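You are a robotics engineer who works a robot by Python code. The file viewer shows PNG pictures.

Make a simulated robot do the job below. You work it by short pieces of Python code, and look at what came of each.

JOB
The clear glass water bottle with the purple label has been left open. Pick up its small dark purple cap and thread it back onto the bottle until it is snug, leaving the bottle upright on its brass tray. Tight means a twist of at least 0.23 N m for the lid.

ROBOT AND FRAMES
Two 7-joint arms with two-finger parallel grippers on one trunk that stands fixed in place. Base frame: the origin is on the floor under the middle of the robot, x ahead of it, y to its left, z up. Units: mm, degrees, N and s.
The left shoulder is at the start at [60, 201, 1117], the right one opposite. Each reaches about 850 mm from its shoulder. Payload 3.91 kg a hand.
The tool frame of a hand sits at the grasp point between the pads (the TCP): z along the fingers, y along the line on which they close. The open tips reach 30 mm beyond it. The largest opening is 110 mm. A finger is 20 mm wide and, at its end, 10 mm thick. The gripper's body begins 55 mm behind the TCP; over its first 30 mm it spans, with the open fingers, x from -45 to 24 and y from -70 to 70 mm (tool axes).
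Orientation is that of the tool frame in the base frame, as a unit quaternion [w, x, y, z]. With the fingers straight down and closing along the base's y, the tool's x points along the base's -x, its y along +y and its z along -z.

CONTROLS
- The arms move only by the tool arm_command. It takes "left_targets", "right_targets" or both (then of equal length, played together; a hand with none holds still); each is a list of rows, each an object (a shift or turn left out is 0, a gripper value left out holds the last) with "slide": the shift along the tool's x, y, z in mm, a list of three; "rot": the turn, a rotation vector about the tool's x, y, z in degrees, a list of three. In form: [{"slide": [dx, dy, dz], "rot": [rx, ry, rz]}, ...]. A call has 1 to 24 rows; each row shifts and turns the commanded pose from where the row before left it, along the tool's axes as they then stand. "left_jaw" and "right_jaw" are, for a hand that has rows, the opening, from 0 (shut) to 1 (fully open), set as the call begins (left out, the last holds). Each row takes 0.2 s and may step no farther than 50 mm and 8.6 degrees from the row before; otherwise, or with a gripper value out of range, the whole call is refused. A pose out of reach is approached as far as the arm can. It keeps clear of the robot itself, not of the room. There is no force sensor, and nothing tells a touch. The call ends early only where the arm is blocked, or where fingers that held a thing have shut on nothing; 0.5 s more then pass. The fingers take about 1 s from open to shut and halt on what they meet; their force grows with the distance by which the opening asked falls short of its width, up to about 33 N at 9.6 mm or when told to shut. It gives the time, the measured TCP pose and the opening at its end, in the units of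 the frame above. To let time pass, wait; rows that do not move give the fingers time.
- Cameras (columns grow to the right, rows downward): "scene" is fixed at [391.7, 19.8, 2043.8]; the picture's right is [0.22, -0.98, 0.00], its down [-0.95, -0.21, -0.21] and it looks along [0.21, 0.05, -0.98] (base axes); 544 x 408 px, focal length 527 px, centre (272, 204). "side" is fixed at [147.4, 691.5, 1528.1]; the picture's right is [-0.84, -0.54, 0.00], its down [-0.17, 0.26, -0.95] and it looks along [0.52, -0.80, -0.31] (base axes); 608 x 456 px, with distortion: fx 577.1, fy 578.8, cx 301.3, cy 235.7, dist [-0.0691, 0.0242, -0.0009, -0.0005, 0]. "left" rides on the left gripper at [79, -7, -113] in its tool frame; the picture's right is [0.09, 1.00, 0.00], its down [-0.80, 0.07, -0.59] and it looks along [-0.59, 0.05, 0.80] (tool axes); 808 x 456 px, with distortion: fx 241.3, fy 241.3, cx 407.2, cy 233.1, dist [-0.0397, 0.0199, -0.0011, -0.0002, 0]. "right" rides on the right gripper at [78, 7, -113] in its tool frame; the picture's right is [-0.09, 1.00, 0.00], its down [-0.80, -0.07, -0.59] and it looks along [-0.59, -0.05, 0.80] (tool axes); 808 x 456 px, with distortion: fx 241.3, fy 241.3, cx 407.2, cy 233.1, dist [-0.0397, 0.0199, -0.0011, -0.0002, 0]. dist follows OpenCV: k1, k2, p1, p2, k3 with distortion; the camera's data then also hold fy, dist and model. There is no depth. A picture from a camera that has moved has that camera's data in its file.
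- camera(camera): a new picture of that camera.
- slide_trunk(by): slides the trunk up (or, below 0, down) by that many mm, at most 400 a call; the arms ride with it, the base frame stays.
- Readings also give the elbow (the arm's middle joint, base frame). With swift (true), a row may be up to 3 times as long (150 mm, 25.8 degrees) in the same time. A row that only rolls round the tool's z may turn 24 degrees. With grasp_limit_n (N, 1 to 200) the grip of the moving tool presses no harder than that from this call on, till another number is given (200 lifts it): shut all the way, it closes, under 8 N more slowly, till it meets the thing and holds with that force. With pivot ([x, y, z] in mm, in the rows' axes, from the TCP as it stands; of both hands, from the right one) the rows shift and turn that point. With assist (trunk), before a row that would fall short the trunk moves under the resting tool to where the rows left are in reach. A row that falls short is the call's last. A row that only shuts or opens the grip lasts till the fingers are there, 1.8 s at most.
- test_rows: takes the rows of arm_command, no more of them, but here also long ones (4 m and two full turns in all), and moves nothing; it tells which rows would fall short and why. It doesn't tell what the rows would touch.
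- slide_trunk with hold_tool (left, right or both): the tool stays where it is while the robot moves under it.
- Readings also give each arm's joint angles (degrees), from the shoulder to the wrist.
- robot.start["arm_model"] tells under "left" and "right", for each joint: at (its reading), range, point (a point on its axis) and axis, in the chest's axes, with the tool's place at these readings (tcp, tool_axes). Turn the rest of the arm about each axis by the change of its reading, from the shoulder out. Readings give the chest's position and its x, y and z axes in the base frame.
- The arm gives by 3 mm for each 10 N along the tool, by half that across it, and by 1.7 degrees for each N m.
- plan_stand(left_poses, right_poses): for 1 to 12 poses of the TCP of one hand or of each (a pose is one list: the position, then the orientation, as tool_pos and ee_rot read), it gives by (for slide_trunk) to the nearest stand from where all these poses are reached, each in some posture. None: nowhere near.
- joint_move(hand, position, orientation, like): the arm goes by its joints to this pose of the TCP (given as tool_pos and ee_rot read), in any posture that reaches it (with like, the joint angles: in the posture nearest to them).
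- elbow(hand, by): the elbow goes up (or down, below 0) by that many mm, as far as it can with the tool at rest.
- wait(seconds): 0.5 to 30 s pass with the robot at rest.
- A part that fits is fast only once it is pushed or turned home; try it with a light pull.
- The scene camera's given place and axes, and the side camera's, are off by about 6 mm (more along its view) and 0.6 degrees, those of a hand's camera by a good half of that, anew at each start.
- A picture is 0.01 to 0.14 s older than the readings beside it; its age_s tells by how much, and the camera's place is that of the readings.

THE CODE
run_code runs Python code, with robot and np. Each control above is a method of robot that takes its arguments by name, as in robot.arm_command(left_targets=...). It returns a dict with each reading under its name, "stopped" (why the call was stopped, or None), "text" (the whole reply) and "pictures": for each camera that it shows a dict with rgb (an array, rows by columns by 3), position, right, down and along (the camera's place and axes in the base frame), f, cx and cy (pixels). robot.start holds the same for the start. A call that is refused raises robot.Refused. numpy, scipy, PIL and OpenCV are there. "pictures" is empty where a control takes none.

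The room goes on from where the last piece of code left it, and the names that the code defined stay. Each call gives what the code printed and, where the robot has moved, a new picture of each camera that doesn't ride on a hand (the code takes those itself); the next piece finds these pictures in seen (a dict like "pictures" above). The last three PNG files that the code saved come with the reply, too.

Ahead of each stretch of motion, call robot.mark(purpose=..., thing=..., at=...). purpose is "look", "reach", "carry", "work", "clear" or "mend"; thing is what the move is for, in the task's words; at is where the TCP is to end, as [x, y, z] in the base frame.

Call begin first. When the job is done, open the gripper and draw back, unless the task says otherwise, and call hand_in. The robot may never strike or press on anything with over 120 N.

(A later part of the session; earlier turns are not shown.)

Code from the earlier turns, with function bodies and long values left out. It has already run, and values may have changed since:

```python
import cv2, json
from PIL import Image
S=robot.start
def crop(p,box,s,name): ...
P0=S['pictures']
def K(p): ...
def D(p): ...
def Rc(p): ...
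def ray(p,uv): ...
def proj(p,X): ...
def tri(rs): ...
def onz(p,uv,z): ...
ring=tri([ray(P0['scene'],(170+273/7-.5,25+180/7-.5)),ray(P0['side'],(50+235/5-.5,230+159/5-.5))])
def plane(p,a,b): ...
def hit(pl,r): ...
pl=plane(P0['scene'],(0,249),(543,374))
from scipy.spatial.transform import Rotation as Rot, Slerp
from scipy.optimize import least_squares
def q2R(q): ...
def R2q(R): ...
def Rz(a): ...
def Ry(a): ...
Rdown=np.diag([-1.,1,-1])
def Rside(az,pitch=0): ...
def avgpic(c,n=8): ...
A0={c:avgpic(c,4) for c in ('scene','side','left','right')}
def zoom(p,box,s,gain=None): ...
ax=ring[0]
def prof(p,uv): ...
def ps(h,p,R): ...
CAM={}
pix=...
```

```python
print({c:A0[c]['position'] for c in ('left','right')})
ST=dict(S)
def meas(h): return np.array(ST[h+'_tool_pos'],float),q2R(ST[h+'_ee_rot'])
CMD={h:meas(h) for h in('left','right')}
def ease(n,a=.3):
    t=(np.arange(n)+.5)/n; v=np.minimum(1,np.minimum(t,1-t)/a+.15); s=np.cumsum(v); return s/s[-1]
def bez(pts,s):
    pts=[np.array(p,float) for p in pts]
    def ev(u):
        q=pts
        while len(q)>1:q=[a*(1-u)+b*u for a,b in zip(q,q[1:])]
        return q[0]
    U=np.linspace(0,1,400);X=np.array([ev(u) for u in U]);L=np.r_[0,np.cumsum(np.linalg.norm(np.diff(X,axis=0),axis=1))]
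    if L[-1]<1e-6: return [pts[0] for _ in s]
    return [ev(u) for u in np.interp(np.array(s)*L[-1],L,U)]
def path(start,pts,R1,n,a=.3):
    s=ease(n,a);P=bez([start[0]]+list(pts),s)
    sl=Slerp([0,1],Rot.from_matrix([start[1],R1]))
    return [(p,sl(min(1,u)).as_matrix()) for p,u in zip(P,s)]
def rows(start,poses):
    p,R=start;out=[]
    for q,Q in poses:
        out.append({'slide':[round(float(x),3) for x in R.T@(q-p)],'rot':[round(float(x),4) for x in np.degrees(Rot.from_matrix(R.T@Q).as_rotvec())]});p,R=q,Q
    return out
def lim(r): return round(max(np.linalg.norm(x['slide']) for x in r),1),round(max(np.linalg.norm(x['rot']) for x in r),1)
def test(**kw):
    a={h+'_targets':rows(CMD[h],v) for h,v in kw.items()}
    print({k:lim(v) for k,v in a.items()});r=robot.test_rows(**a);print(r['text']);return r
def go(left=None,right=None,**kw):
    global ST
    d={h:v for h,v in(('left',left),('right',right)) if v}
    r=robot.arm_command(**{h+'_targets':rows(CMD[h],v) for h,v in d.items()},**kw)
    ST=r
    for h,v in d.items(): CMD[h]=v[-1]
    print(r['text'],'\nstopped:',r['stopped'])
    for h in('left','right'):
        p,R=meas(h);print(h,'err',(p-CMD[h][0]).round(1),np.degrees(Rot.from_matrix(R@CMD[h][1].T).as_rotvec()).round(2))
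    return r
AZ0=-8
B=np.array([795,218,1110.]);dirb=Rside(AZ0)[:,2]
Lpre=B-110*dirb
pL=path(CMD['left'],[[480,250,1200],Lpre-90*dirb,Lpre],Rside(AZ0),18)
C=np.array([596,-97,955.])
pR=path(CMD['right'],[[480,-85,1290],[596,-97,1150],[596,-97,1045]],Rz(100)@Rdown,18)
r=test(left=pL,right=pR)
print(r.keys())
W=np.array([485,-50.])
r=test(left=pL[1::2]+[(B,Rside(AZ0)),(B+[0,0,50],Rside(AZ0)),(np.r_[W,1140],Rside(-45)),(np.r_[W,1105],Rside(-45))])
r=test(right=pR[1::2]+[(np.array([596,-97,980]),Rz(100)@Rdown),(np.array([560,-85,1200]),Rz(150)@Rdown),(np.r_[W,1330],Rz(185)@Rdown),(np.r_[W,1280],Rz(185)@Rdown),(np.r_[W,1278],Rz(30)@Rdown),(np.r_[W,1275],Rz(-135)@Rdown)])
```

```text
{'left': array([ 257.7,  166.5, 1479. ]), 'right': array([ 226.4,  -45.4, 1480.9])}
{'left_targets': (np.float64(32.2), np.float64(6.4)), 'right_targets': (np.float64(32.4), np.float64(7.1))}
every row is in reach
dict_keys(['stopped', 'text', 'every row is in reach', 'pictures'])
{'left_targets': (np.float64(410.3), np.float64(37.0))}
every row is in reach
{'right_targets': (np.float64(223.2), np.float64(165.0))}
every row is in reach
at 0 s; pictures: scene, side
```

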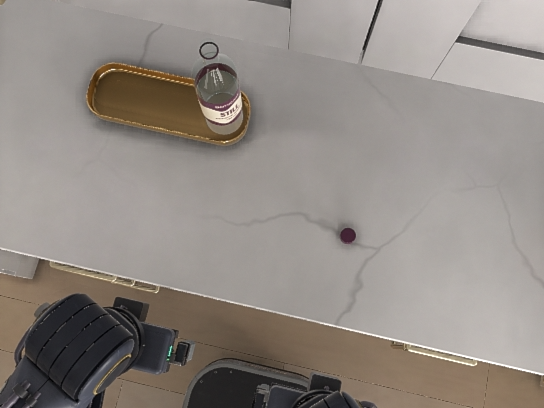

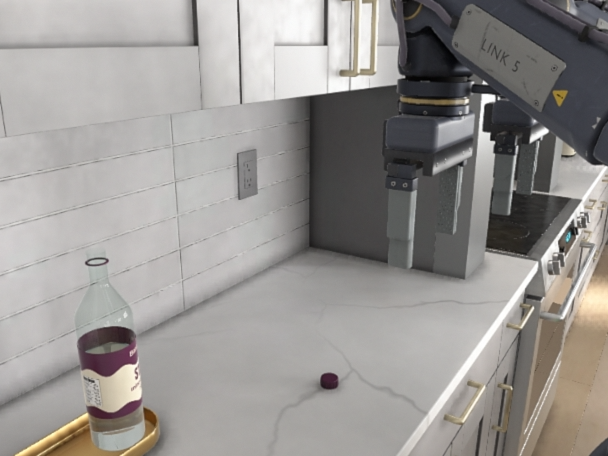

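```python
pR=path(CMD['right'],[[480,-85,1290],[596,-97,1150],[596,-97,1030]],Rz(100)@Rdown,17)
print(lim(rows(CMD['right'],pR)))
robot.mark(purpose='reach',thing='dark purple cap',at=[596,-97,980])
r=go(right=pR,right_jaw=0.55)
A1={c:avgpic(c,3) for c in ('scene','side','right')};ST1=ST
Image.fromarray(zoom(A1['right'],(0,0,808,456),2)).save('a.png')
Image.fromarray(zoom(A1['right'],(330,140,480,240),10)).save('b.png')
t,Rt=meas('right');print(Rt.T@(A1['right']['position']-t),Rc(A1['right'])@Rt)
```

```text
(np.float64(35.3), np.float64(7.5))
t: 4.5
left_tool_pos: [334.4, 172.3, 1367.9]
left_ee_rot: [0.0, 0.0, 1.0, 0.0]
left_finger_gap: 110.0
left_joint angles: [-43.9, 4.7, -11.0, 70.2, -17.6, 115.1, 26.6]
left_elbow: [81.7, 294.2, 1440.4]
right_tool_pos: [597.8, -97.3, 1031.0]
right_ee_rot: [0.0, 0.766, -0.643, 0.001]
right_finger_gap: 60.5
right_joint angles: [-17.4, 52.4, -5.6, 62.1, -16.0, 71.1, -80.2]
right_elbow: [317.9, -195.0, 1337.5]
right joints allow a turn about the tool's z of: [280.0, -100.0]
trunk travel left (down, up): [-561.0, 29.0]
chest position: [2.1, 0.4, 1116.6]
chest axes: [[1.0, 0.0, -0.0019], [0.0, 1.0, -0.0003], [0.0019, 0.0003, 1.0]] 
stopped: None
left err [-0.3  0.1 -0.1] [0. 0. 0.]
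right err [ 1.8 -0.3  1. ] [-0.07 -0.09 -0.02]
[  77.29811319    7.02560473 -113.69086408] [[-8.89343095e-02  9.96057390e-01 -1.16885522e-04]
 [-8.00851155e-01 -7.15567977e-02 -5.94535837e-01]
 [-5.92246367e-01 -5.27856216e-02  8.04062342e-01]]
at 4 s; pictures: scene, side, a.png, b.png
```

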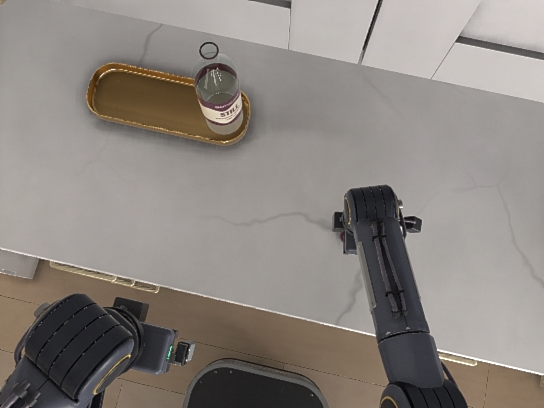

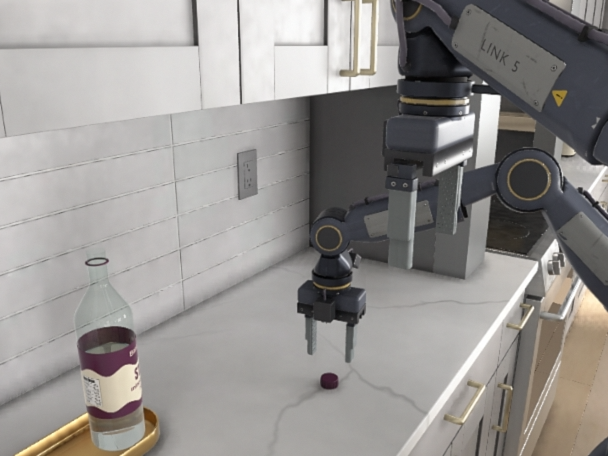

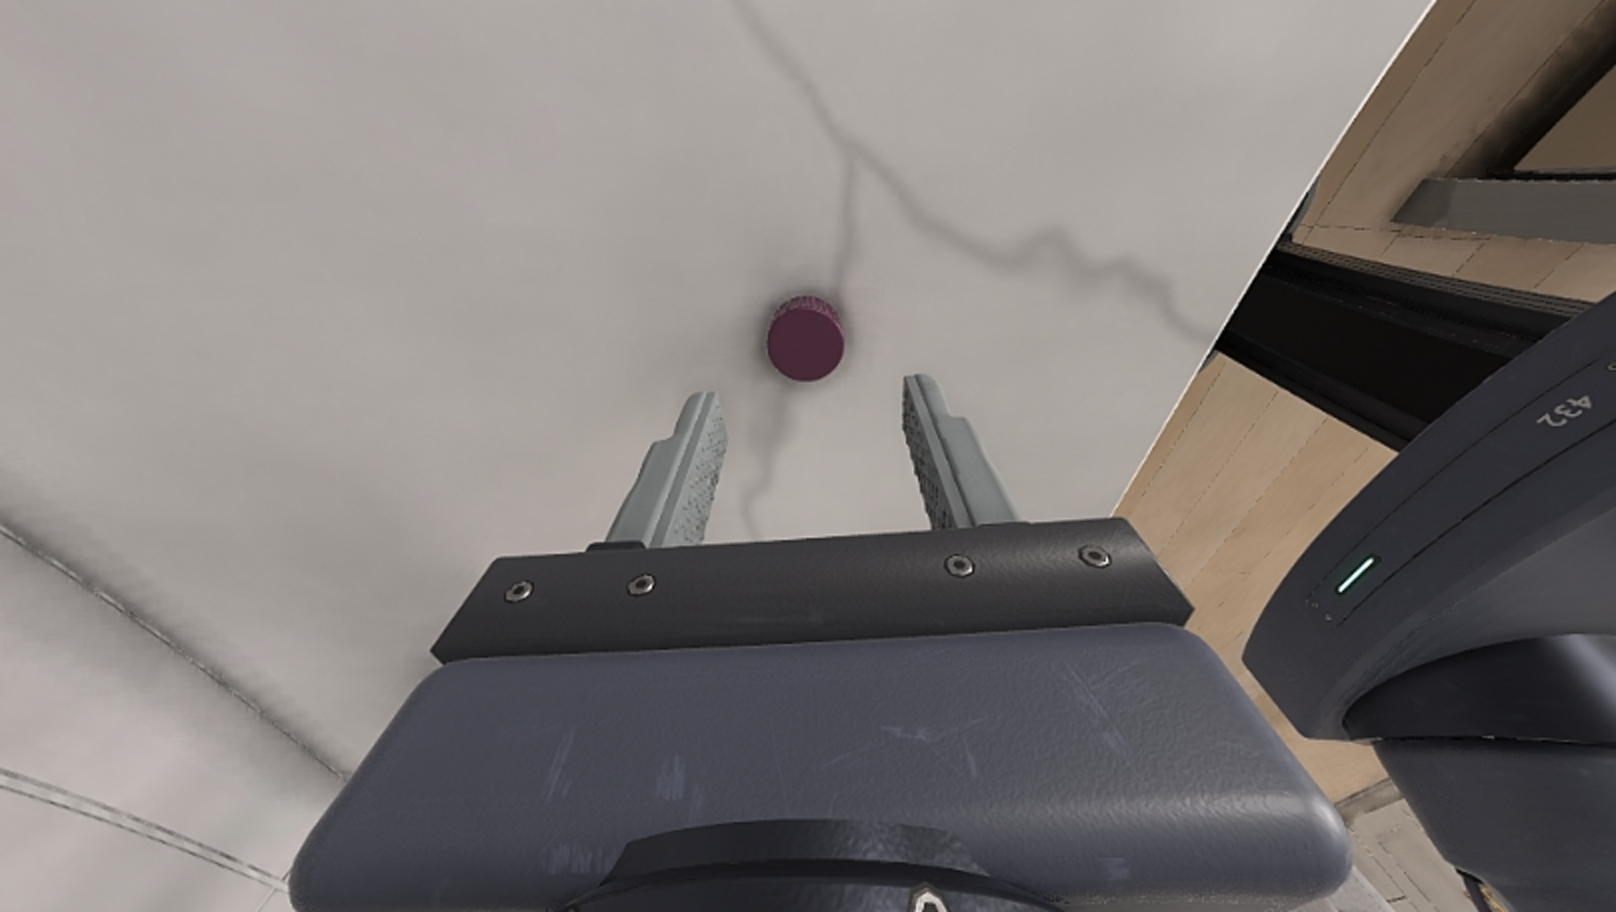

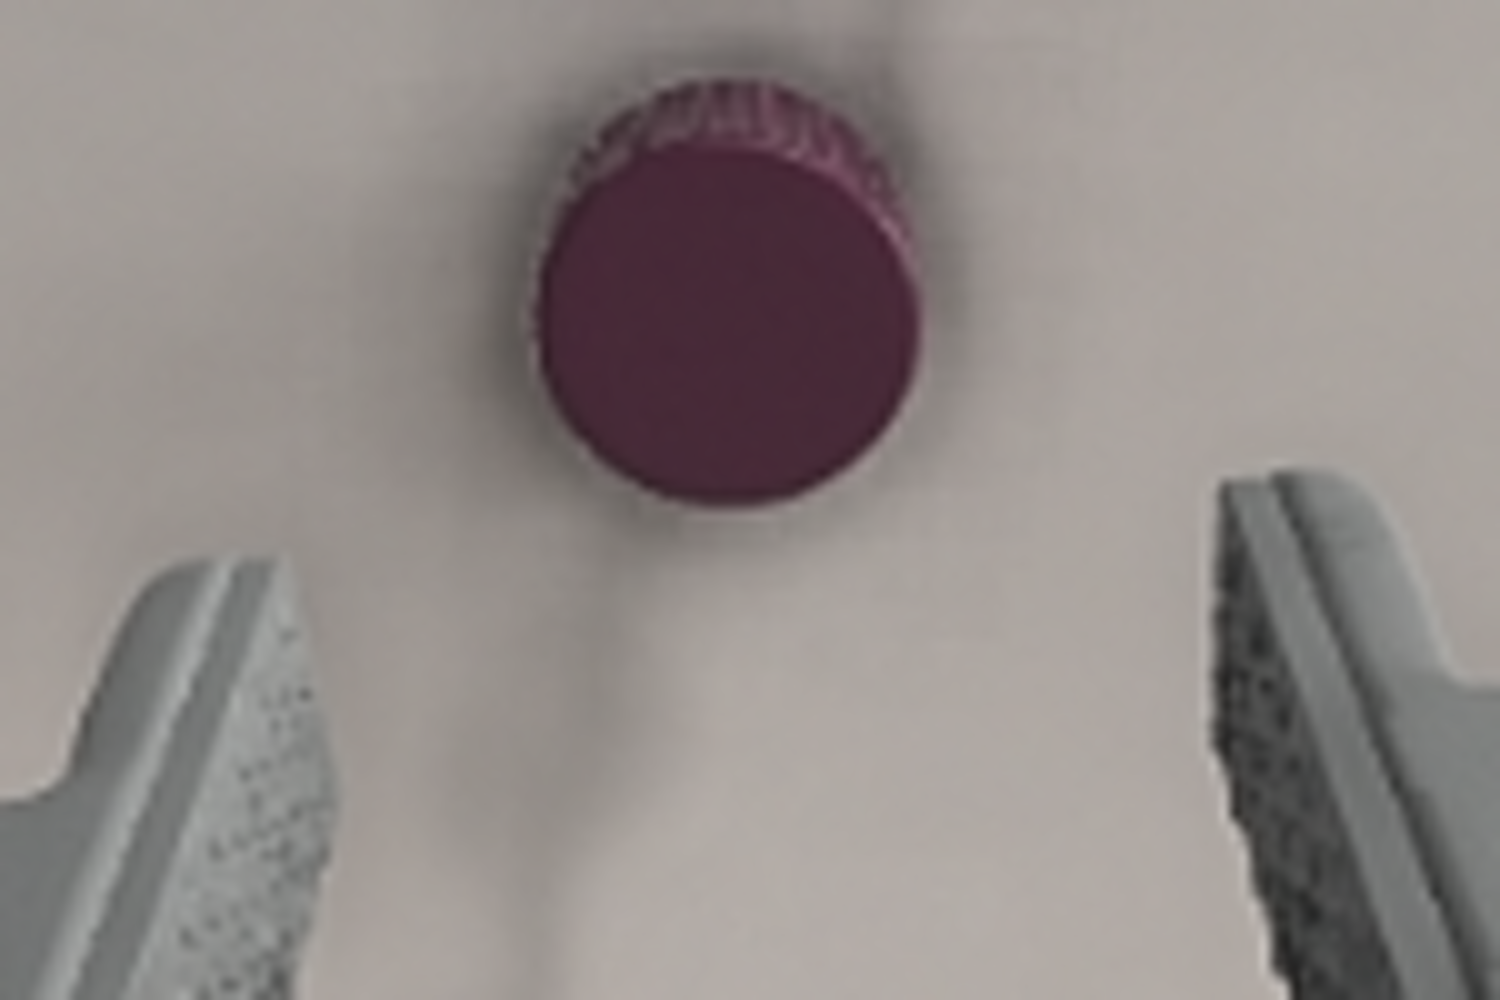

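```python
from scipy.ndimage import map_coordinates
from scipy.spatial import ConvexHull
CN={'right':np.array([78,7,-113.]),'left':np.array([79,-7,-113.])}
RN={'right':np.array([[-.0877,.9961,0],[-.801,-.0705,-.5945],[-.5922,-.0521,.8041]]),'left':np.array([[.0877,.9961,0],[-.801,.0705,-.5945],[-.5922,.0521,.8041]])}
def toolfrom(p,h):
    Rt=Rot.from_matrix(Rc(p).T@RN[h]).as_matrix(); return p['position']-Rt@CN[h],Rt
def cal(p,h,pose=None):
    t,Rt=pose or toolfrom(p,h);q=dict(p);R=Rc(CAM[h])@Rt.T
    q.update(position=t+Rt@CAM[h]['position'],right=R[0],down=R[1],along=R[2]);return q
print(toolfrom(A0['right'],'right')[0],toolfrom(A1['right'],'right')[0],toolfrom(A0['left'],'left')[0])
def edge(p,c,r0,r1,angs=None,ch=1,sign=1):
    g=np.asarray(p['rgb'],float)[...,ch];out=[]
    for a in np.radians(np.arange(0,360,6) if angs is None else angs):
        rr=np.arange(r0,r1,.05);u=c[0]+rr*np.cos(a);v=c[1]+rr*np.sin(a)
        f=map_coordinates(g,[v,u],order=3);d=sign*(f[16:]-f[:-16]);i=np.argmax(d)+8;out.append((u[i],v[i]))
    return np.array(out)
TH=np.linspace(0,2*np.pi,120,endpoint=False);CIR=np.c_[np.cos(TH),np.sin(TH),0*TH]
def sil(p,X,pts):
    H=ConvexHull(proj(p,X));return (pts@H.equations[:,:2].T+H.equations[:,2]).max(1)
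def cyl(c,r,h): return np.vstack([c+r*CIR,c+r*CIR+[0,0,h]])
e1=edge(A1['right'],(402.5,169),15,26);e0=edge(A0['right'],(399.3,229.7),3,10);es=edge(A1['side'],(329,380.5),4,13);ec=edge(A0['scene'],(347.6,235.3),4,12)
c1=cal(A1['right'],'right');c0=cal(A0['right'],'right')
def f(x):
    X=cyl(x[:3],x[3],x[4])
    return np.r_[sil(c1,X,e1),sil(c0,X,e0+x[5:7]),sil(A1['side'],X,es+x[7:9]),sil(A0['scene'],X,ec+x[9:11]),x[5:7]*.3/1.5,x[7:]*.3/6]
r=least_squares(f,np.r_[596,-97,947,16,15,np.zeros(6)],diff_step=None);print(r.x.round(2),np.std(r.fun))
im=zoom(A1['side'],(290,310,370,400),11)
t,Rt=toolfrom(A1['right'],'right')
for sy in(-1,1):
    for X in [(10,30.25,30),(-10,30.25,30),(10,40.25,30),(-10,40.25,30)]:
        uv=(proj(A1['side'],t+Rt@(np.array(X)*[1,sy,1]))[0]-[290,310]+.5)*11
        cv2.circle(im,tuple(int(v) for v in uv),3,(255,0,0),-1)
Image.fromarray(im).save('a.png')
```

```text
[ 304.35725732  -52.54015277 1367.87927513] [ 597.73706649  -96.59551006 1031.69649199] [ 336.67274039  173.65517982 1365.99066553]
[ 6.0159e+02 -9.8160e+01  9.3715e+02  1.5730e+01  1.5610e+01  8.8000e-01
 -1.0000e+00 -1.3800e+00  2.2500e+00  9.8000e-01 -3.1100e+00] 0.5985227336695607
at 4 s; pictures: a.png
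```

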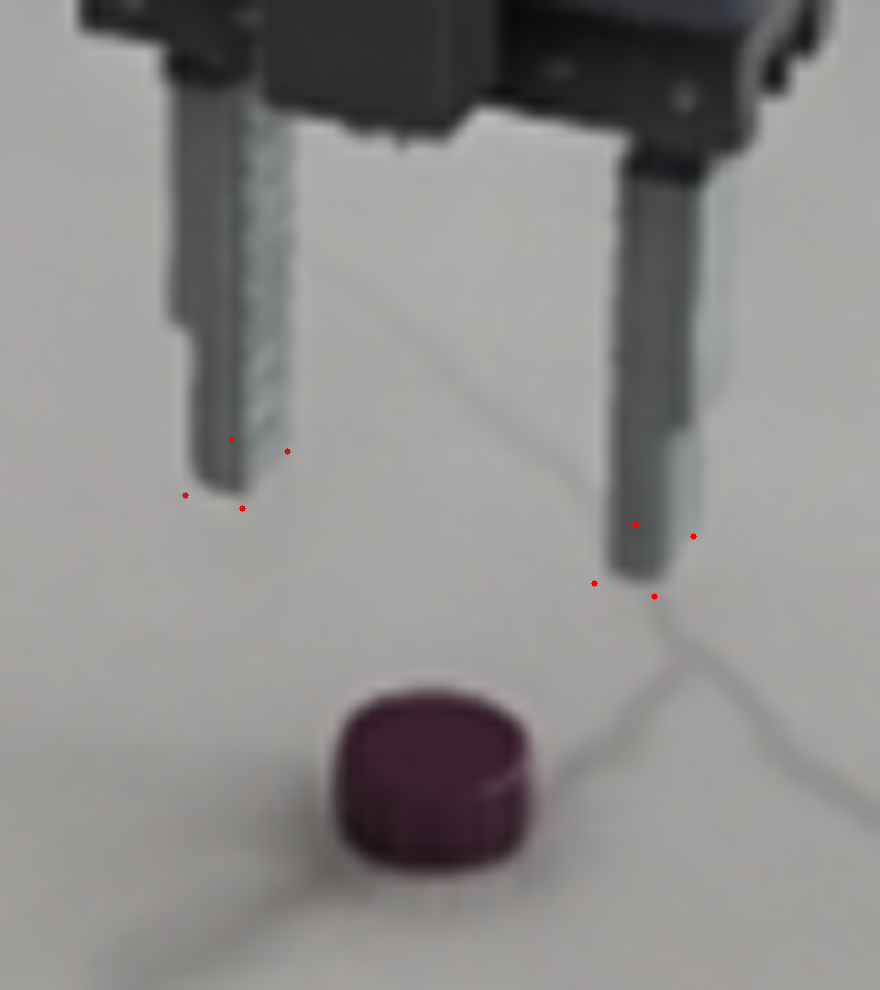

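```python
np.set_printoptions(suppress=True,linewidth=150)
pose1=(np.array([597.3,-97.0,1031.0]),Rz(100)@Rdown)
c1=cal(A1['right'],'right',pose1);c0=cal(A0['right'],'right',(np.array([304.1,-53.4,1367.8]),toolfrom(A0['right'],'right')[1]))
def f(x):
    X=cyl(x[:3],x[3],x[4])
    return np.r_[sil(c1,X,e1),sil(c0,X,e0+x[5:7]),sil(A1['side'],X,es+x[7:9]),sil(A0['scene'],X,ec+x[9:11]),x[5:7]*.3/1.5,(x[7:9]-[-.8,1.1])*.3/.4,x[9:]*.3/6]
r=least_squares(f,np.r_[596,-97,947,16,15,np.zeros(6)],loss='cauchy',f_scale=.3);print(r.x.round(2),r.fun.round(1))
print(tri([ray(c1,(402.5,169)),ray(A1['side'],(329-.8,380.4+1.1))]))
ims=[]
X=cyl(r.x[:3],r.x[3],r.x[4])
for p,e,off,box,s in[(c1,e1,0,(375,142,429,196),10),(A1['side'],es,r.x[7:9],(316,367,343,394),20),(c0,e0,r.x[5:7],(386,216,413,243),20)]:
    im=zoom(p,box,s)
    for uv in (proj(p,X)-off-box[:2]+.5)*s: cv2.circle(im,tuple(int(v) for v in uv),1,(0,255,0),-1)
    for uv in (e-box[:2]+.5)*s: cv2.circle(im,tuple(int(v) for v in uv),2,(255,0,0),-1)
    ims.append(im)
Image.fromarray(np.hstack(ims)).save('a.png')
```

```text
[600.69 -99.97 939.46  15.94  14.97   0.49  -0.73  -0.46   0.99   1.91  -2.74] [-0.  -0.1 -0.1  0.  -0.  -0.   0.  -0.1 -0.1 -0.  -0.1  0.   0.2 -0.   0.3  0.2  0.3  0.   0.2  0.1  0.   0.  -0.1 -0.   0.1  0.   0.  -0.3 -0.3
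  0.1 -0.4  0.  -0.1 -0.4 -0.7 -1.3 -2.2  0.  -0.8  0.1  0.1 -0.1  0.2  0.3  0.1  0.1  0.1  0.5  0.1  0.1  0.1 -5.3 -4.9 -4.6 -0.2 -3.4 -2.8 -2.1
 -1.4 -0.8  0.2  0.2  0.2  0.1 -0.1 -0.2 -0.1  0.1  0.  -0.  -0.  -0.  -0.1 -0.   0.1  0.1  0.1  0.1  0.   0.1  0.1  0.1  0.   0.  -0.1 -0.  -0.
 -0.1 -0.1 -0.  -0.  -0.1 -0.   0.1  0.2  0.2  0.1  0.1  0.1  0.1  0.1  0.1  0.1  0.  -0.1 -0.1 -0.1 -0.   0.   0.1 -0.  -0.  -0.  -0.1 -0.1 -0.1
  0.1  0.2  0.2  0.1  0.1  0.1  0.1  0.2  0.1  0.1  0.   0.   0.1  0.1 -0.1 -0.1 -0.2 -0.2 -0.1 -0.1 -0.1 -0.1 -0.  -0.  -0.   0.   0.  -0.1 -0.
 -0.1 -0.2  0.1  0.4  0.4  0.4  0.3  0.2 -0.1 -0.2 -0.3 -0.2 -0.1 -0.   0.1  0.1  0.  -0.1 -0.  -0.  -0.   0.  -0.  -0.   0.1 -0.1 -0.1 -0.1 -0.1
 -0.2 -0.1 -0.2 -0.1 -0.1  0.   0.   0.   0.1 -0.2 -0.1 -0.1 -0.1 -0.1 -0.5 -0.6 -0.5 -0.6 -1.2  0.3  0.1  0.   0.   0.1  0.2  0.4  0.2  0.1  0.1
  0.1  0.1 -0.1 -0.1 -0.3 -1.  -0.8 -0.3 -0.2 -0.4 -0.4 -0.1  0.1  0.1  0.1 -0.  -0.   0.   0.2  0.2  0.1 -0.1 -0.1 -0.   0.1  0.1 -0.1 -0.1 -0.
 -0.   0.  -0.   0.  -0.1  0.   0.1  0.1  0.1 -0.1  0.3 -0.1  0.1 -0.1]
(array([ 600.82490208, -100.07375239,  947.0770255 ]), [0.22748698820131072, 0.22748698820140717])
at 4 s; pictures: a.png
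```

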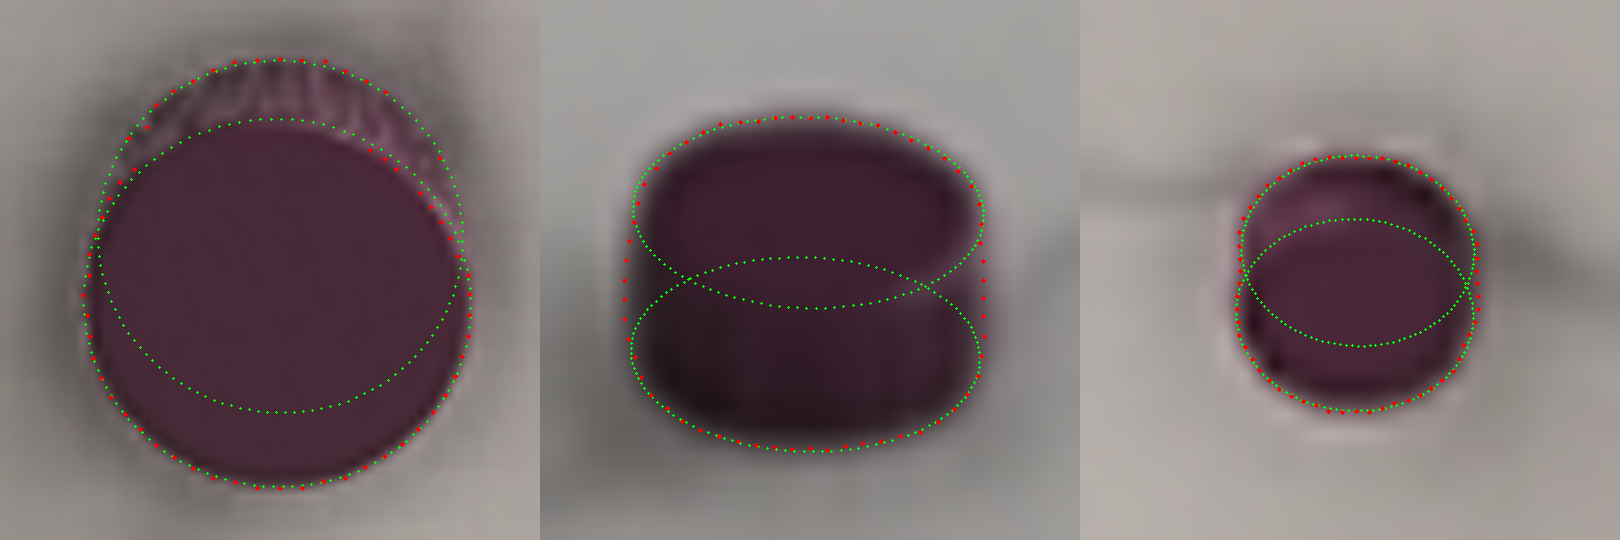

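```python
robot.mark(purpose='reach',thing='dark purple cap',at=[600,-100,973])
r=go(right=path(CMD['right'],[[599.6,-100,1005],[599.6,-100,973]],Rz(100)@Rdown,6),right_jaw=0.45)
A2={c:avgpic(c,3) for c in ('side','right')};ST2=ST
print(toolfrom(A2['right'],'right')[0])
Image.fromarray(np.hstack([zoom(A2['right'],(360,165,460,245),10),zoom(A2['side'],(300,345,357,402),14)[:798].repeat(1,0) if 0 else cv2.resize(zoom(A2['side'],(300,345,357,402),14),(800,800))])).save('a.png')
```

```text
t: 6.1
left_tool_pos: [334.3, 172.3, 1367.9]
left_ee_rot: [0.0, 0.0, 1.0, 0.0]
left_finger_gap: 110.0
left_joint angles: [-43.9, 4.7, -11.0, 70.3, -17.6, 115.1, 26.6]
left_elbow: [81.7, 294.2, 1440.4]
right_tool_pos: [600.1, -100.4, 974.6]
right_ee_rot: [0.001, 0.766, -0.643, 0.0]
right_finger_gap: 49.5
right_joint angles: [-15.2, 56.8, -5.7, 64.5, -16.7, 64.0, -80.1]
right_elbow: [334.1, -195.5, 1318.6]
right joints allow a turn about the tool's z of: [290.0, -100.0]
trunk travel left (down, up): [-561.0, 29.0]
chest position: [2.2, 0.3, 1116.6]
chest axes: [[1.0, 0.0, -0.002], [0.0, 1.0, -0.0003], [0.002, 0.0003, 1.0]] 
stopped: None
left err [-0.4  0.1 -0.1] [0. 0. 0.]
right err [ 0.5 -0.4  1.6] [-0.09  0.07 -0.02]
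[600.35104067 -99.92435273 974.59900482]
at 6 s; pictures: scene, side, a.png
```

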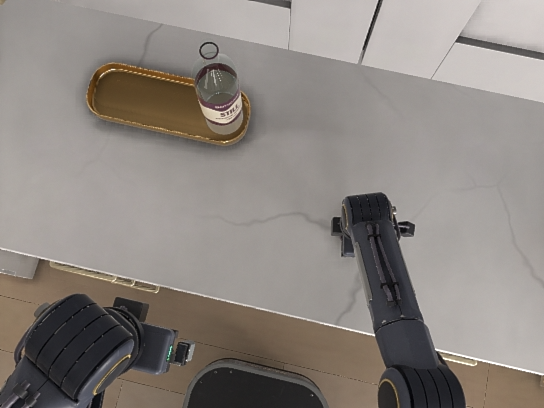

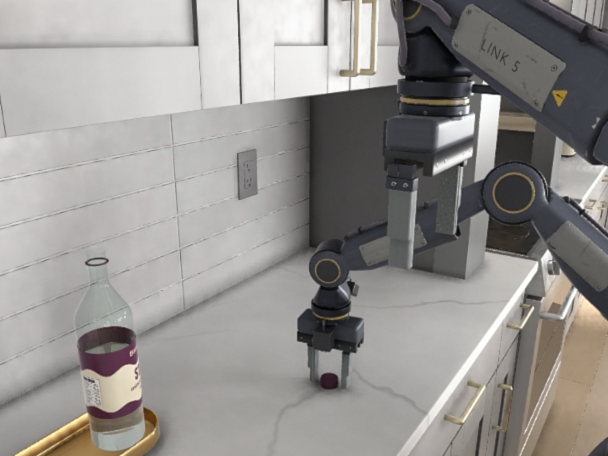

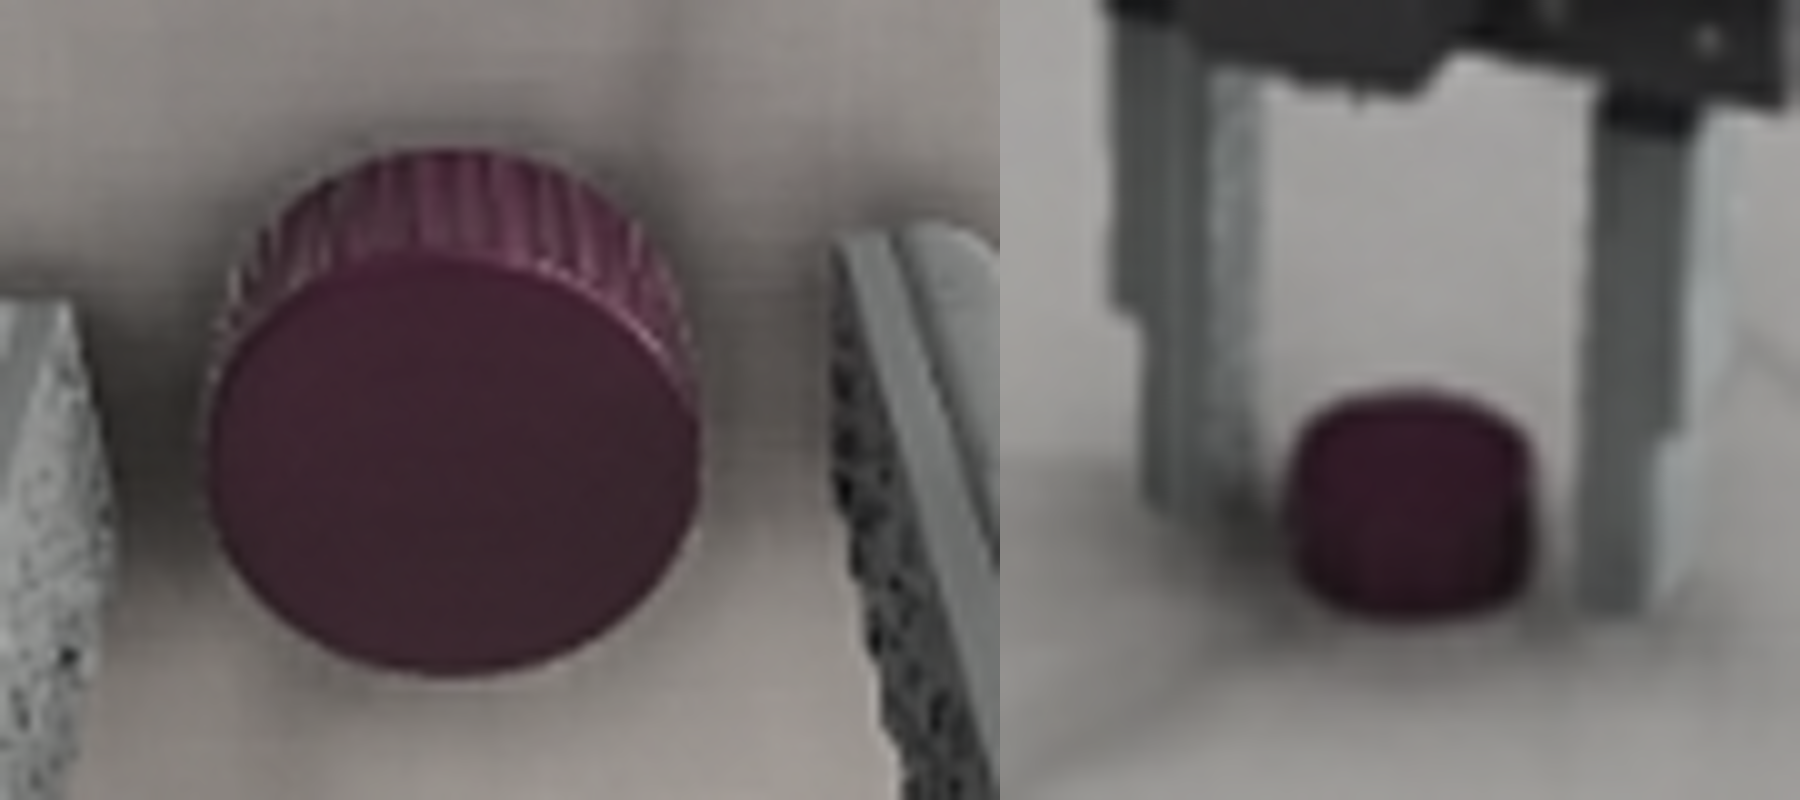

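```python
e2=edge(A2['right'],(405,206),21,30)
pose2=(np.array([600.3,-100.2,974.6]),Rz(100)@Rdown)
c2=cal(A2['right'],'right',pose2)
pose1=(np.array([597.75,-96.95,1031.3]),Rz(100)@Rdown);c1=cal(A1['right'],'right',pose1)
def f(x):
    X=cyl(x[:3],x[3],x[4]);return np.r_[sil(c1,X,e1),sil(c2,X,e2)]
r=least_squares(f,np.r_[600,-100,940,16,15],loss='cauchy',f_scale=.3);print(r.x.round(2),np.median(abs(r.fun)))
def capfit(e,rad,h=15):
    r=least_squares(lambda x:sil(CAM['right'],cyl(x,rad,-h),e),[0,0,35.],loss='cauchy',f_scale=.3);return r.x.round(2),round(np.median(abs(r.fun)),2)
for rad in(15.5,15.75,16): print(rad,capfit(e2,rad))
```

```text
[600.99 -99.75 938.46  15.76  16.38] 0.160013141351655
15.5 (array([ 1.88, -0.36, 31.51]), np.float64(0.18))
15.75 (array([ 0.82, -0.48, 33.33]), np.float64(0.16))
16 (array([-0.24, -0.61, 35.14]), np.float64(0.16))
at 6 s; pictures: none, as the robot has not moved
```

```python
p,R=CMD['right']
g=(p+[0.4,0.2,-1.5],R)
r=go(right=[g]*4,right_jaw=0,grasp_limit_n=30)
A3={c:avgpic(c,3) for c in ('side','right')};ST3=ST
e3=edge(A3['right'],(406,207),21,31,angs=np.r_[36:140:4,220:316:4]);print(capfit(e3,16))
Image.fromarray(zoom(A3['right'],(360,165,460,245),10)).save('a.png')
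```

```text
t: 7.2
left_tool_pos: [334.4, 172.3, 1367.9]
left_ee_rot: [0.0, 0.0, 1.0, 0.0]
left_finger_gap: 110.0
left_joint angles: [-43.9, 4.7, -11.0, 70.2, -17.6, 115.1, 26.6]
left_elbow: [81.7, 294.2, 1440.4]
right_tool_pos: [600.2, -99.6, 970.8]
right_ee_rot: [0.001, 0.766, -0.643, 0.0]
right_finger_gap: 31.4
right_joint angles: [-15.1, 57.2, -5.7, 64.1, -16.7, 64.1, -80.1]
right_elbow: [336.4, -194.4, 1314.2]
right joints allow a turn about the tool's z of: [290.0, -100.0]
trunk travel left (down, up): [-561.0, 29.0]
chest position: [2.2, 0.4, 1116.6]
chest axes: [[1.0, 0.0, -0.002], [0.0, 1.0, -0.0003], [0.002, 0.0003, 1.0]] 
stopped: None
left err [-0.3  0.1 -0.1] [0. 0. 0.]
right err [ 0.2  0.2 -0.7] [-0.09  0.07 -0.02]
(array([-0.01, -0.02, 32.82]), np.float64(0.06))
at 7 s; pictures: scene, side, a.png
```

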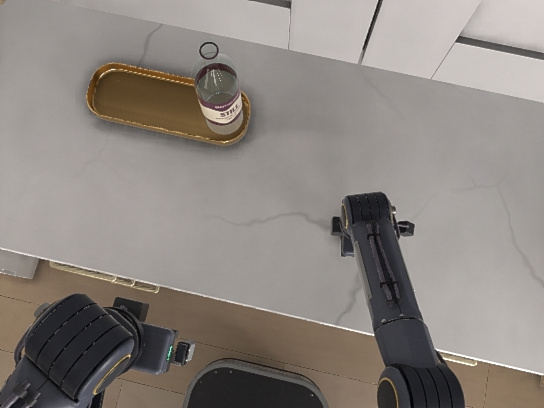

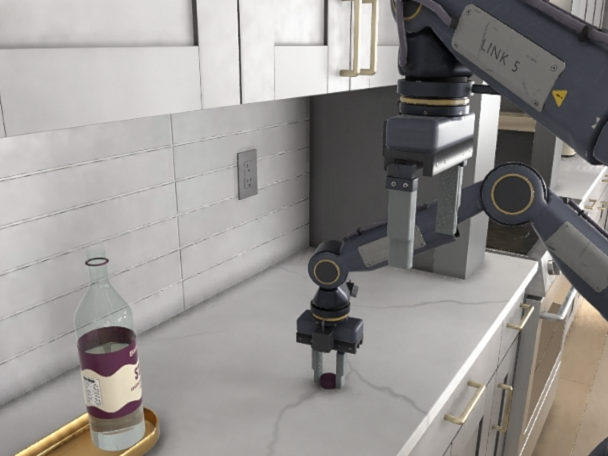

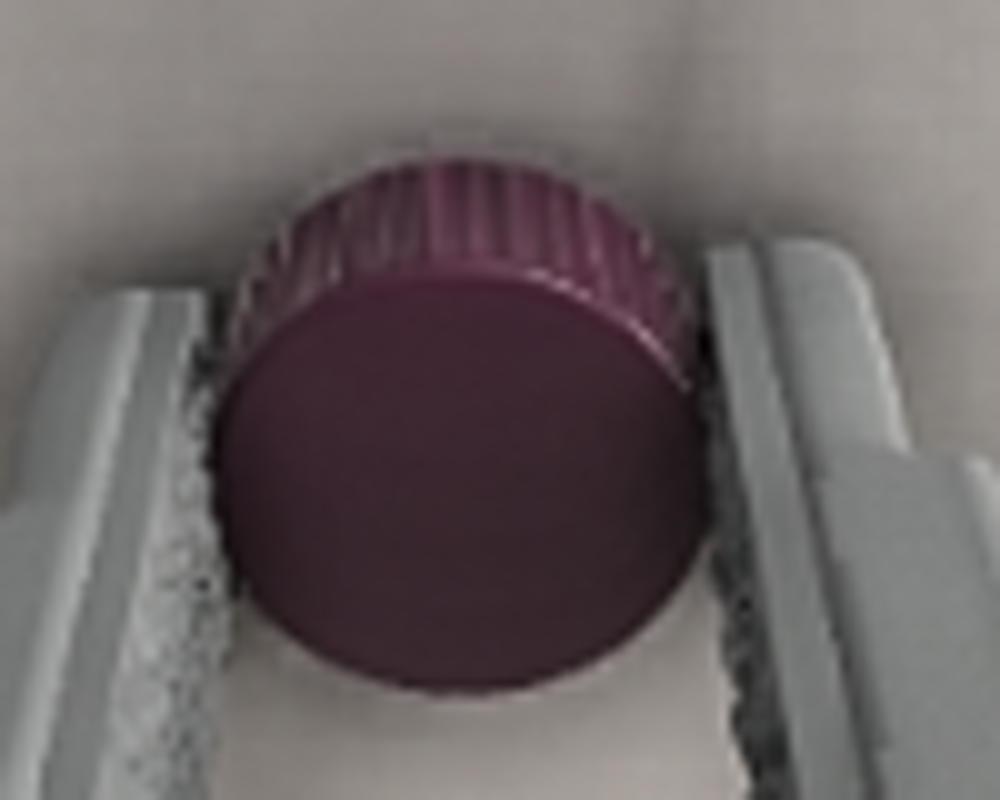

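```python
p,R=CMD['right']
YAW0=178
HOV=np.r_[W,1328.]
pR=path(CMD['right'],[p+[0,0,130],HOV],Rz(YAW0)@Rdown,15)
test(right=pR)
robot.mark(purpose='carry',thing='dark purple cap',at=HOV.tolist())
r=go(right=pR)
if not r['stopped']:
    B=np.array([798,216,1105.]);dirb=Rside(AZ0)[:,2];Lpre=B-105*dirb
    pL=path(CMD['left'],[[470,250,1200],Lpre-90*dirb,Lpre],Rside(AZ0),17)
    t=test(left=pL)
    if 'every row' in t['text']:
        robot.mark(purpose='reach',thing='glass water bottle',at=B.tolist())
        r=go(left=pL,left_jaw=1)
A4={c:avgpic(c,3) for c in ('side','scene','left','right')};ST4=ST
print(toolfrom(A4['left'],'left')[0],toolfrom(A4['right'],'right')[0])
Image.fromarray(zoom(A4['left'],(0,0,808,456),2)).save('a.png')
Image.fromarray(zoom(A4['right'],(0,0,808,456),2)).save('b.png')
```

```text
{'right_targets': (np.float64(32.4), np.float64(6.6))}
every row is in reach
t: 10.6
left_tool_pos: [334.4, 172.5, 1367.9]
left_ee_rot: [0.0, 0.0, 1.0, 0.0]
left_finger_gap: 110.0
left_joint angles: [-43.8, 4.8, -11.1, 70.2, -17.6, 115.1, 26.5]
left_elbow: [80.6, 297.2, 1438.8]
right_tool_pos: [483.4, -50.8, 1328.6]
right_ee_rot: [-0.002, 1.0, -0.015, 0.001]
right_finger_gap: 31.6
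right_joint angles: [-28.6, 37.5, 13.8, 39.7, -25.9, 114.7, -146.2]
right_elbow: [239.7, -202.8, 1404.8]
right joints allow a turn about the tool's z of: [340.0, -20.0]
trunk travel left (down, up): [-561.0, 29.0]
chest position: [1.8, 0.5, 1116.6]
chest axes: [[1.0, 0.0, -0.0016], [0.0, 1.0, -0.0004], [0.0016, 0.0004, 1.0]] 
stopped: None
left err [-0.3  0.3 -0.1] [0. 0. 0.]
right err [-1.6 -0.8  0.6] [ 0.23 -0.12  0.28]
{'left_targets': (np.float64(34.8), np.float64(6.8))}
every row is in reach
t: 14.9
left_tool_pos: [695.2, 229.6, 1106.7]
left_ee_rot: [0.704, 0.051, 0.707, -0.048]
left_finger_gap: 110.0
left_joint angles: [-22.3, 51.6, -43.8, 96.6, -18.0, -56.7, 23.3]
left_elbow: [303.8, 180.1, 1350.6]
right_tool_pos: [483.6, -51.1, 1328.4]
right_ee_rot: [-0.001, 1.0, -0.016, 0.001]
right_finger_gap: 31.6
right_joint angles: [-28.7, 37.3, 13.8, 39.9, -25.9, 114.7, -146.1]
right_elbow: [239.7, -202.8, 1404.8]
left joints allow a turn about the tool's z of: [280.0, -330.0]
trunk travel left (down, up): [-561.0, 29.0]
chest position: [1.9, 1.0, 1116.4]
chest axes: [[1.0, 0.0, -0.0024], [0.0, 1.0, -0.0003], [0.0024, 0.0003, 1.0]] 
stopped: None
left err [ 1.2 -1.   1.7] [ 0.26  0.23 -0.03]
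right err [-1.4 -1.1  0.4] [ 0.11 -0.12  0.17]
[ 695.50397401  231.40809608 1106.98095672] [ 484.68855853  -50.51046113 1328.67982734]
at 15 s; pictures: scene, side, a.png, b.png
```

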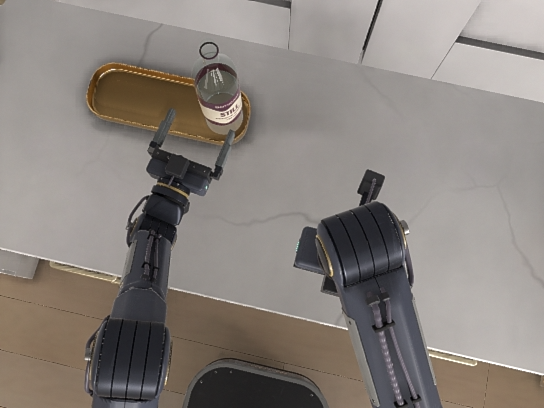

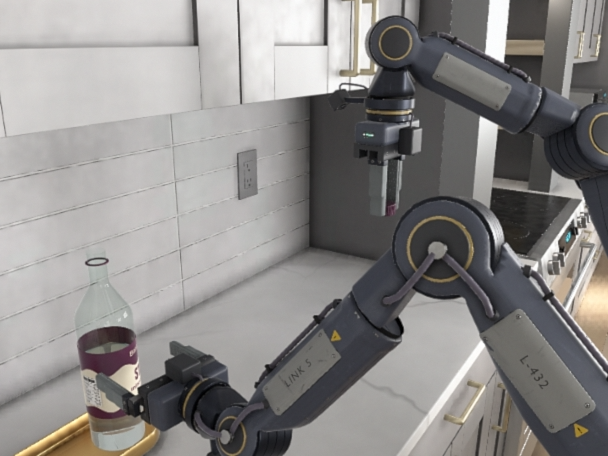

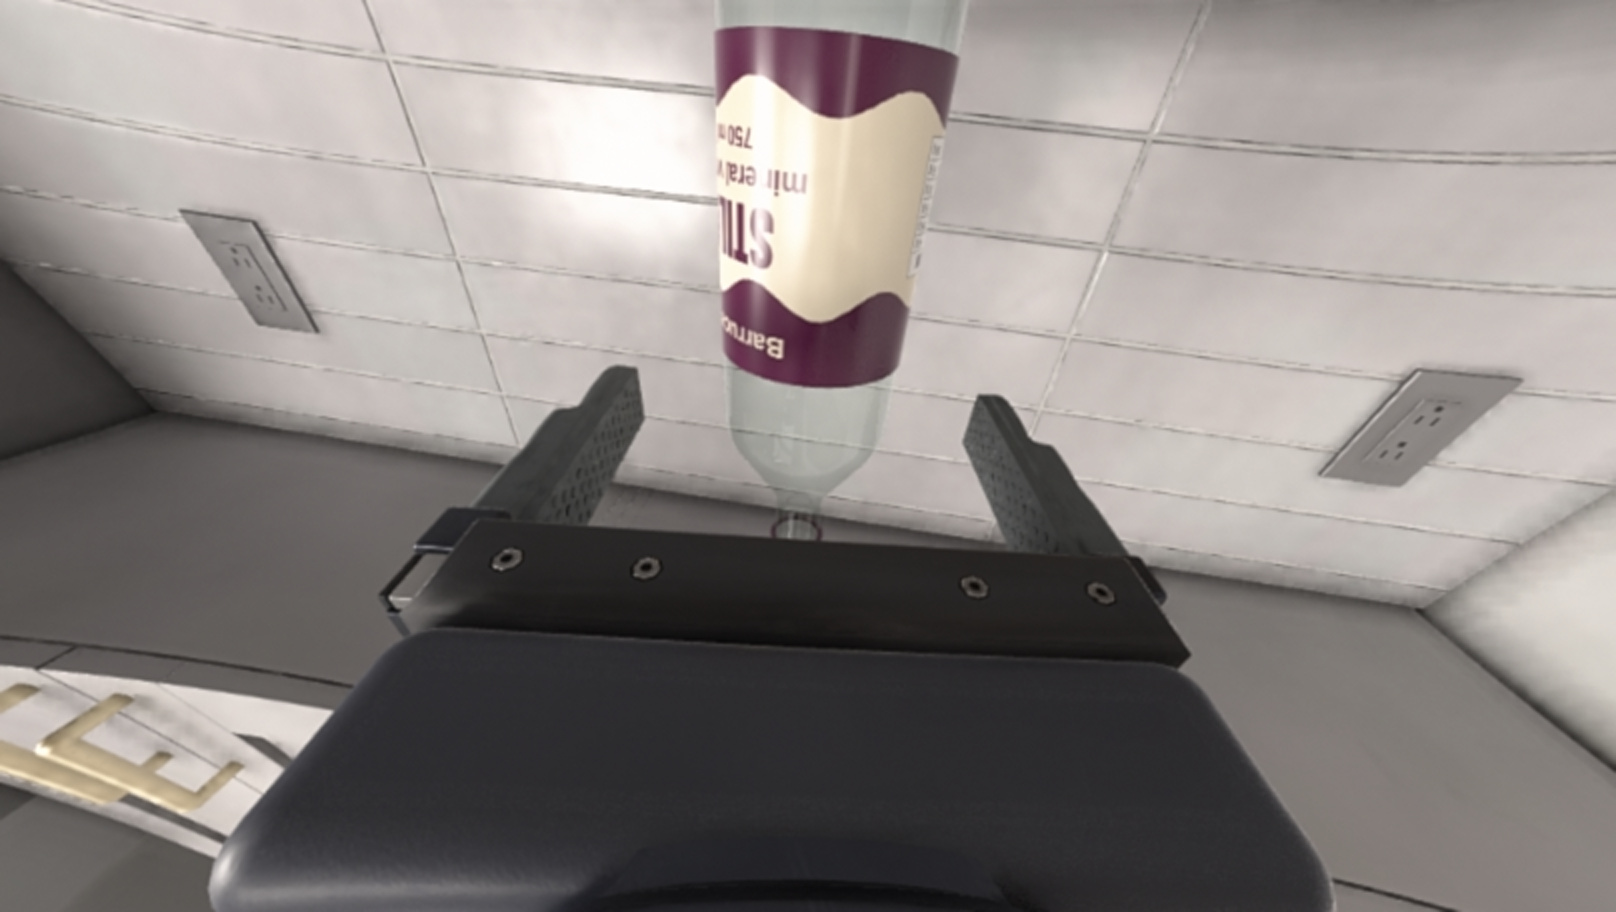

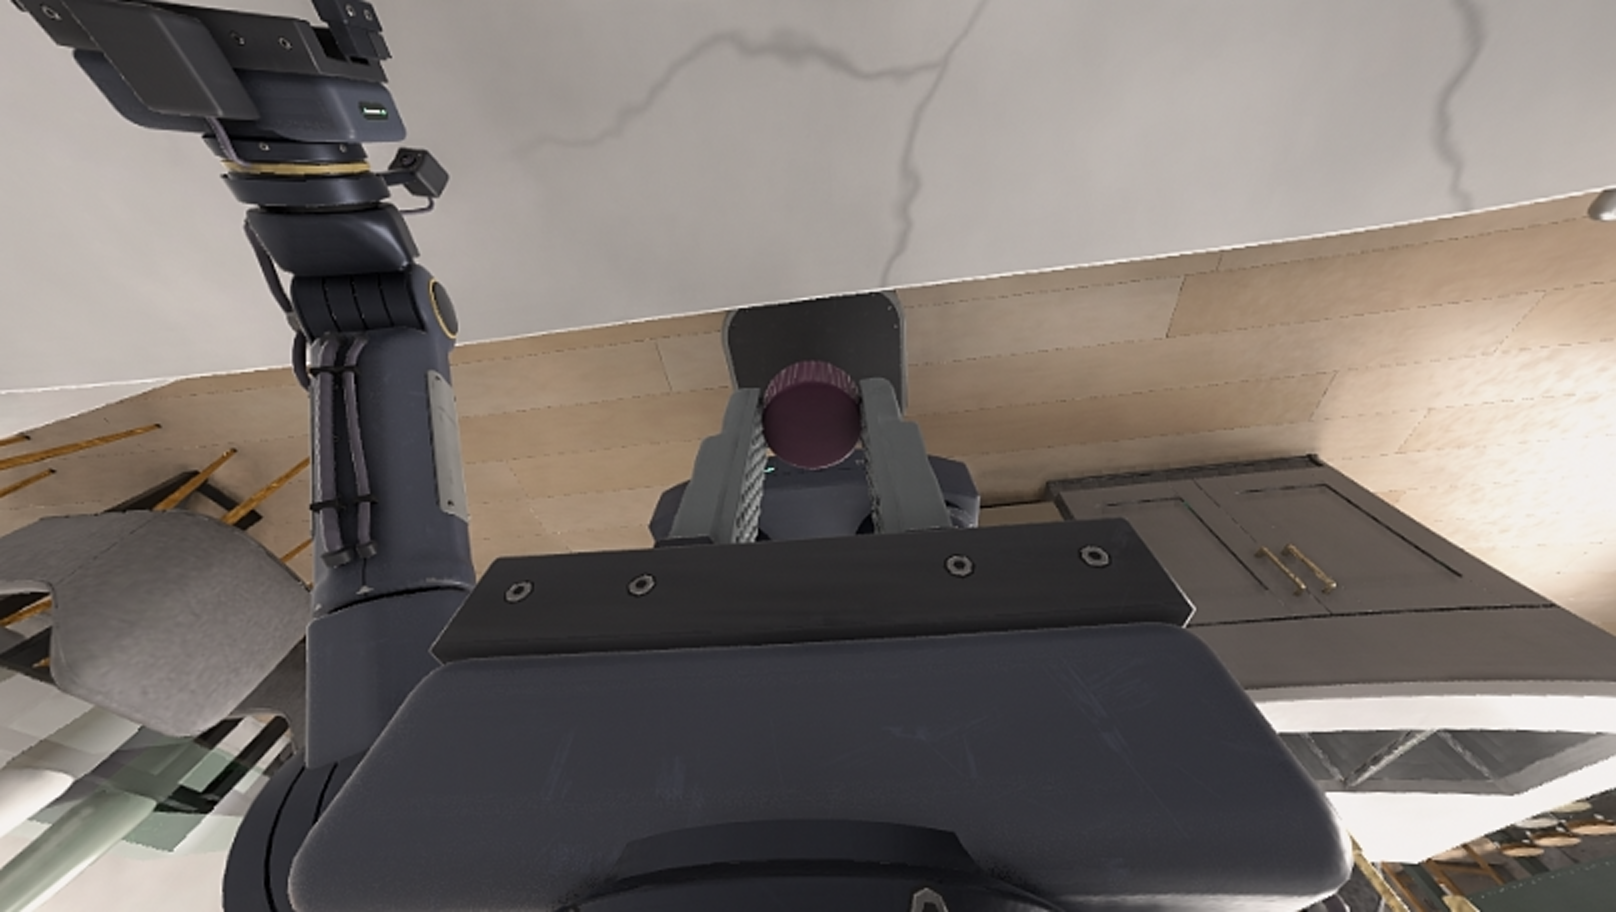

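```python
cl=cal(A4['left'],'left',(np.array([695.2,230.2,1106.8]),meas('left')[1]))
def rowedge(p,v,u0,u1,sign,ch=1):
    g=np.asarray(p['rgb'],float)[...,ch];u=np.arange(u0,u1,.05);f=map_coordinates(g,[u*0+v,u],order=3);d=sign*(f[16:]-f[:-16]);return (u[np.argmax(d)+8],v)
EL=[rowedge(cl,v,352,366,-1) for v in list(range(20,44,3))+list(range(152,174,3))]
ER=[rowedge(cl,v,468,485,1) for v in range(33,57,3)]+[rowedge(cl,v,445,462,1) for v in range(160,180,3)]
print(np.round(EL,1).tolist(),np.round(ER,1).tolist())
def lat(p,uv,c):
    o,d=ray(p,uv);return (d[0]*(c[1]-o[1])-d[1]*(c[0]-o[0]))/np.linalg.norm(d[:2])
SL=[rowedge(A0['side'],v,73,84,-1) for v in range(346,366,3)];SR=[rowedge(A0['side'],v,133,143,1) for v in range(338,346,2)]
so=np.array([-.5,1.0])
def f(x):
    return np.r_[[abs(lat(cl,e,x))-x[2] for e in EL+ER],[.3*(abs(lat(A0['side'],e+so,x))-x[2]) for e in SL+SR]]
r=least_squares(f,[798,216,41.]);print(r.x,r.fun.round(1))
print(tri([ray(cl,(398,264.3)),ray(A0['side'],(50+235/5-.5+so[0],230+159/5-.5+so[1]))]))
im=zoom(A4['side'],(60,320,220,456),7)
t,Rt=meas('left')
for sy in(-1,1):
    for X in [(10,55,30),(-10,55,30),(10,65,30),(-10,65,30)]:
        uv=(proj(A4['side'],t+Rt@(np.array(X)*[1,sy,1]))[0]-so-[60,320]+.5)*7
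        cv2.circle(im,tuple(int(v) for v in uv),3,(255,0,0),-1)
Image.fromarray(im).save('a.png')
# tray rim height
pl=plane(A0['scene'],(100,116),(215,141))
for uv in [(125,452),(140,444)]: print('near rim',hit(pl,ray(A0['side'],uv)))
```

```text
[[356.8, 20.0], [356.9, 23.0], [356.9, 26.0], [357.0, 29.0], [357.2, 32.0], [357.2, 35.0], [357.5, 38.0], [357.6, 41.0], [360.7, 152.0], [361.3, 155.0], [363.6, 158.0], [361.7, 161.0], [365.1, 164.0], [361.3, 167.0], [361.2, 170.0], [361.3, 173.0]] [[478.4, 33.0], [477.6, 36.0], [477.2, 39.0], [476.5, 42.0], [475.9, 45.0], [475.4, 48.0], [474.6, 51.0], [474.3, 54.0], [453.3, 160.0], [452.5, 163.0], [452.2, 166.0], [451.4, 169.0], [450.7, 172.0], [450.3, 175.0], [449.6, 178.0]]
[797.43018222 217.72859525  40.67183519] [ 0.6  0.6  0.7  0.7  0.6  0.6  0.5  0.5  0.3 -0.2 -2.  -0.4 -3.2  0.1  0.3  0.2  0.1 -0.   0.1  0.   0.   0.1 -0.   0.1  0.  -0.2  0.1 -0.1 -0.2
 -0.1 -0.1  0.4  0.1  0.2  0.1  0.1  0.  -0.2  0.2  0.1  0.2  0.1]
(array([ 802.07885182,  215.77550901, 1237.77929879]), [1.471714606947717, 1.4717146069477525])
near rim [726.08358665 261.74551927 979.02232399]
near rim [727.86173092 232.44219372 973.04681485]
at 15 s; pictures: a.png
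```

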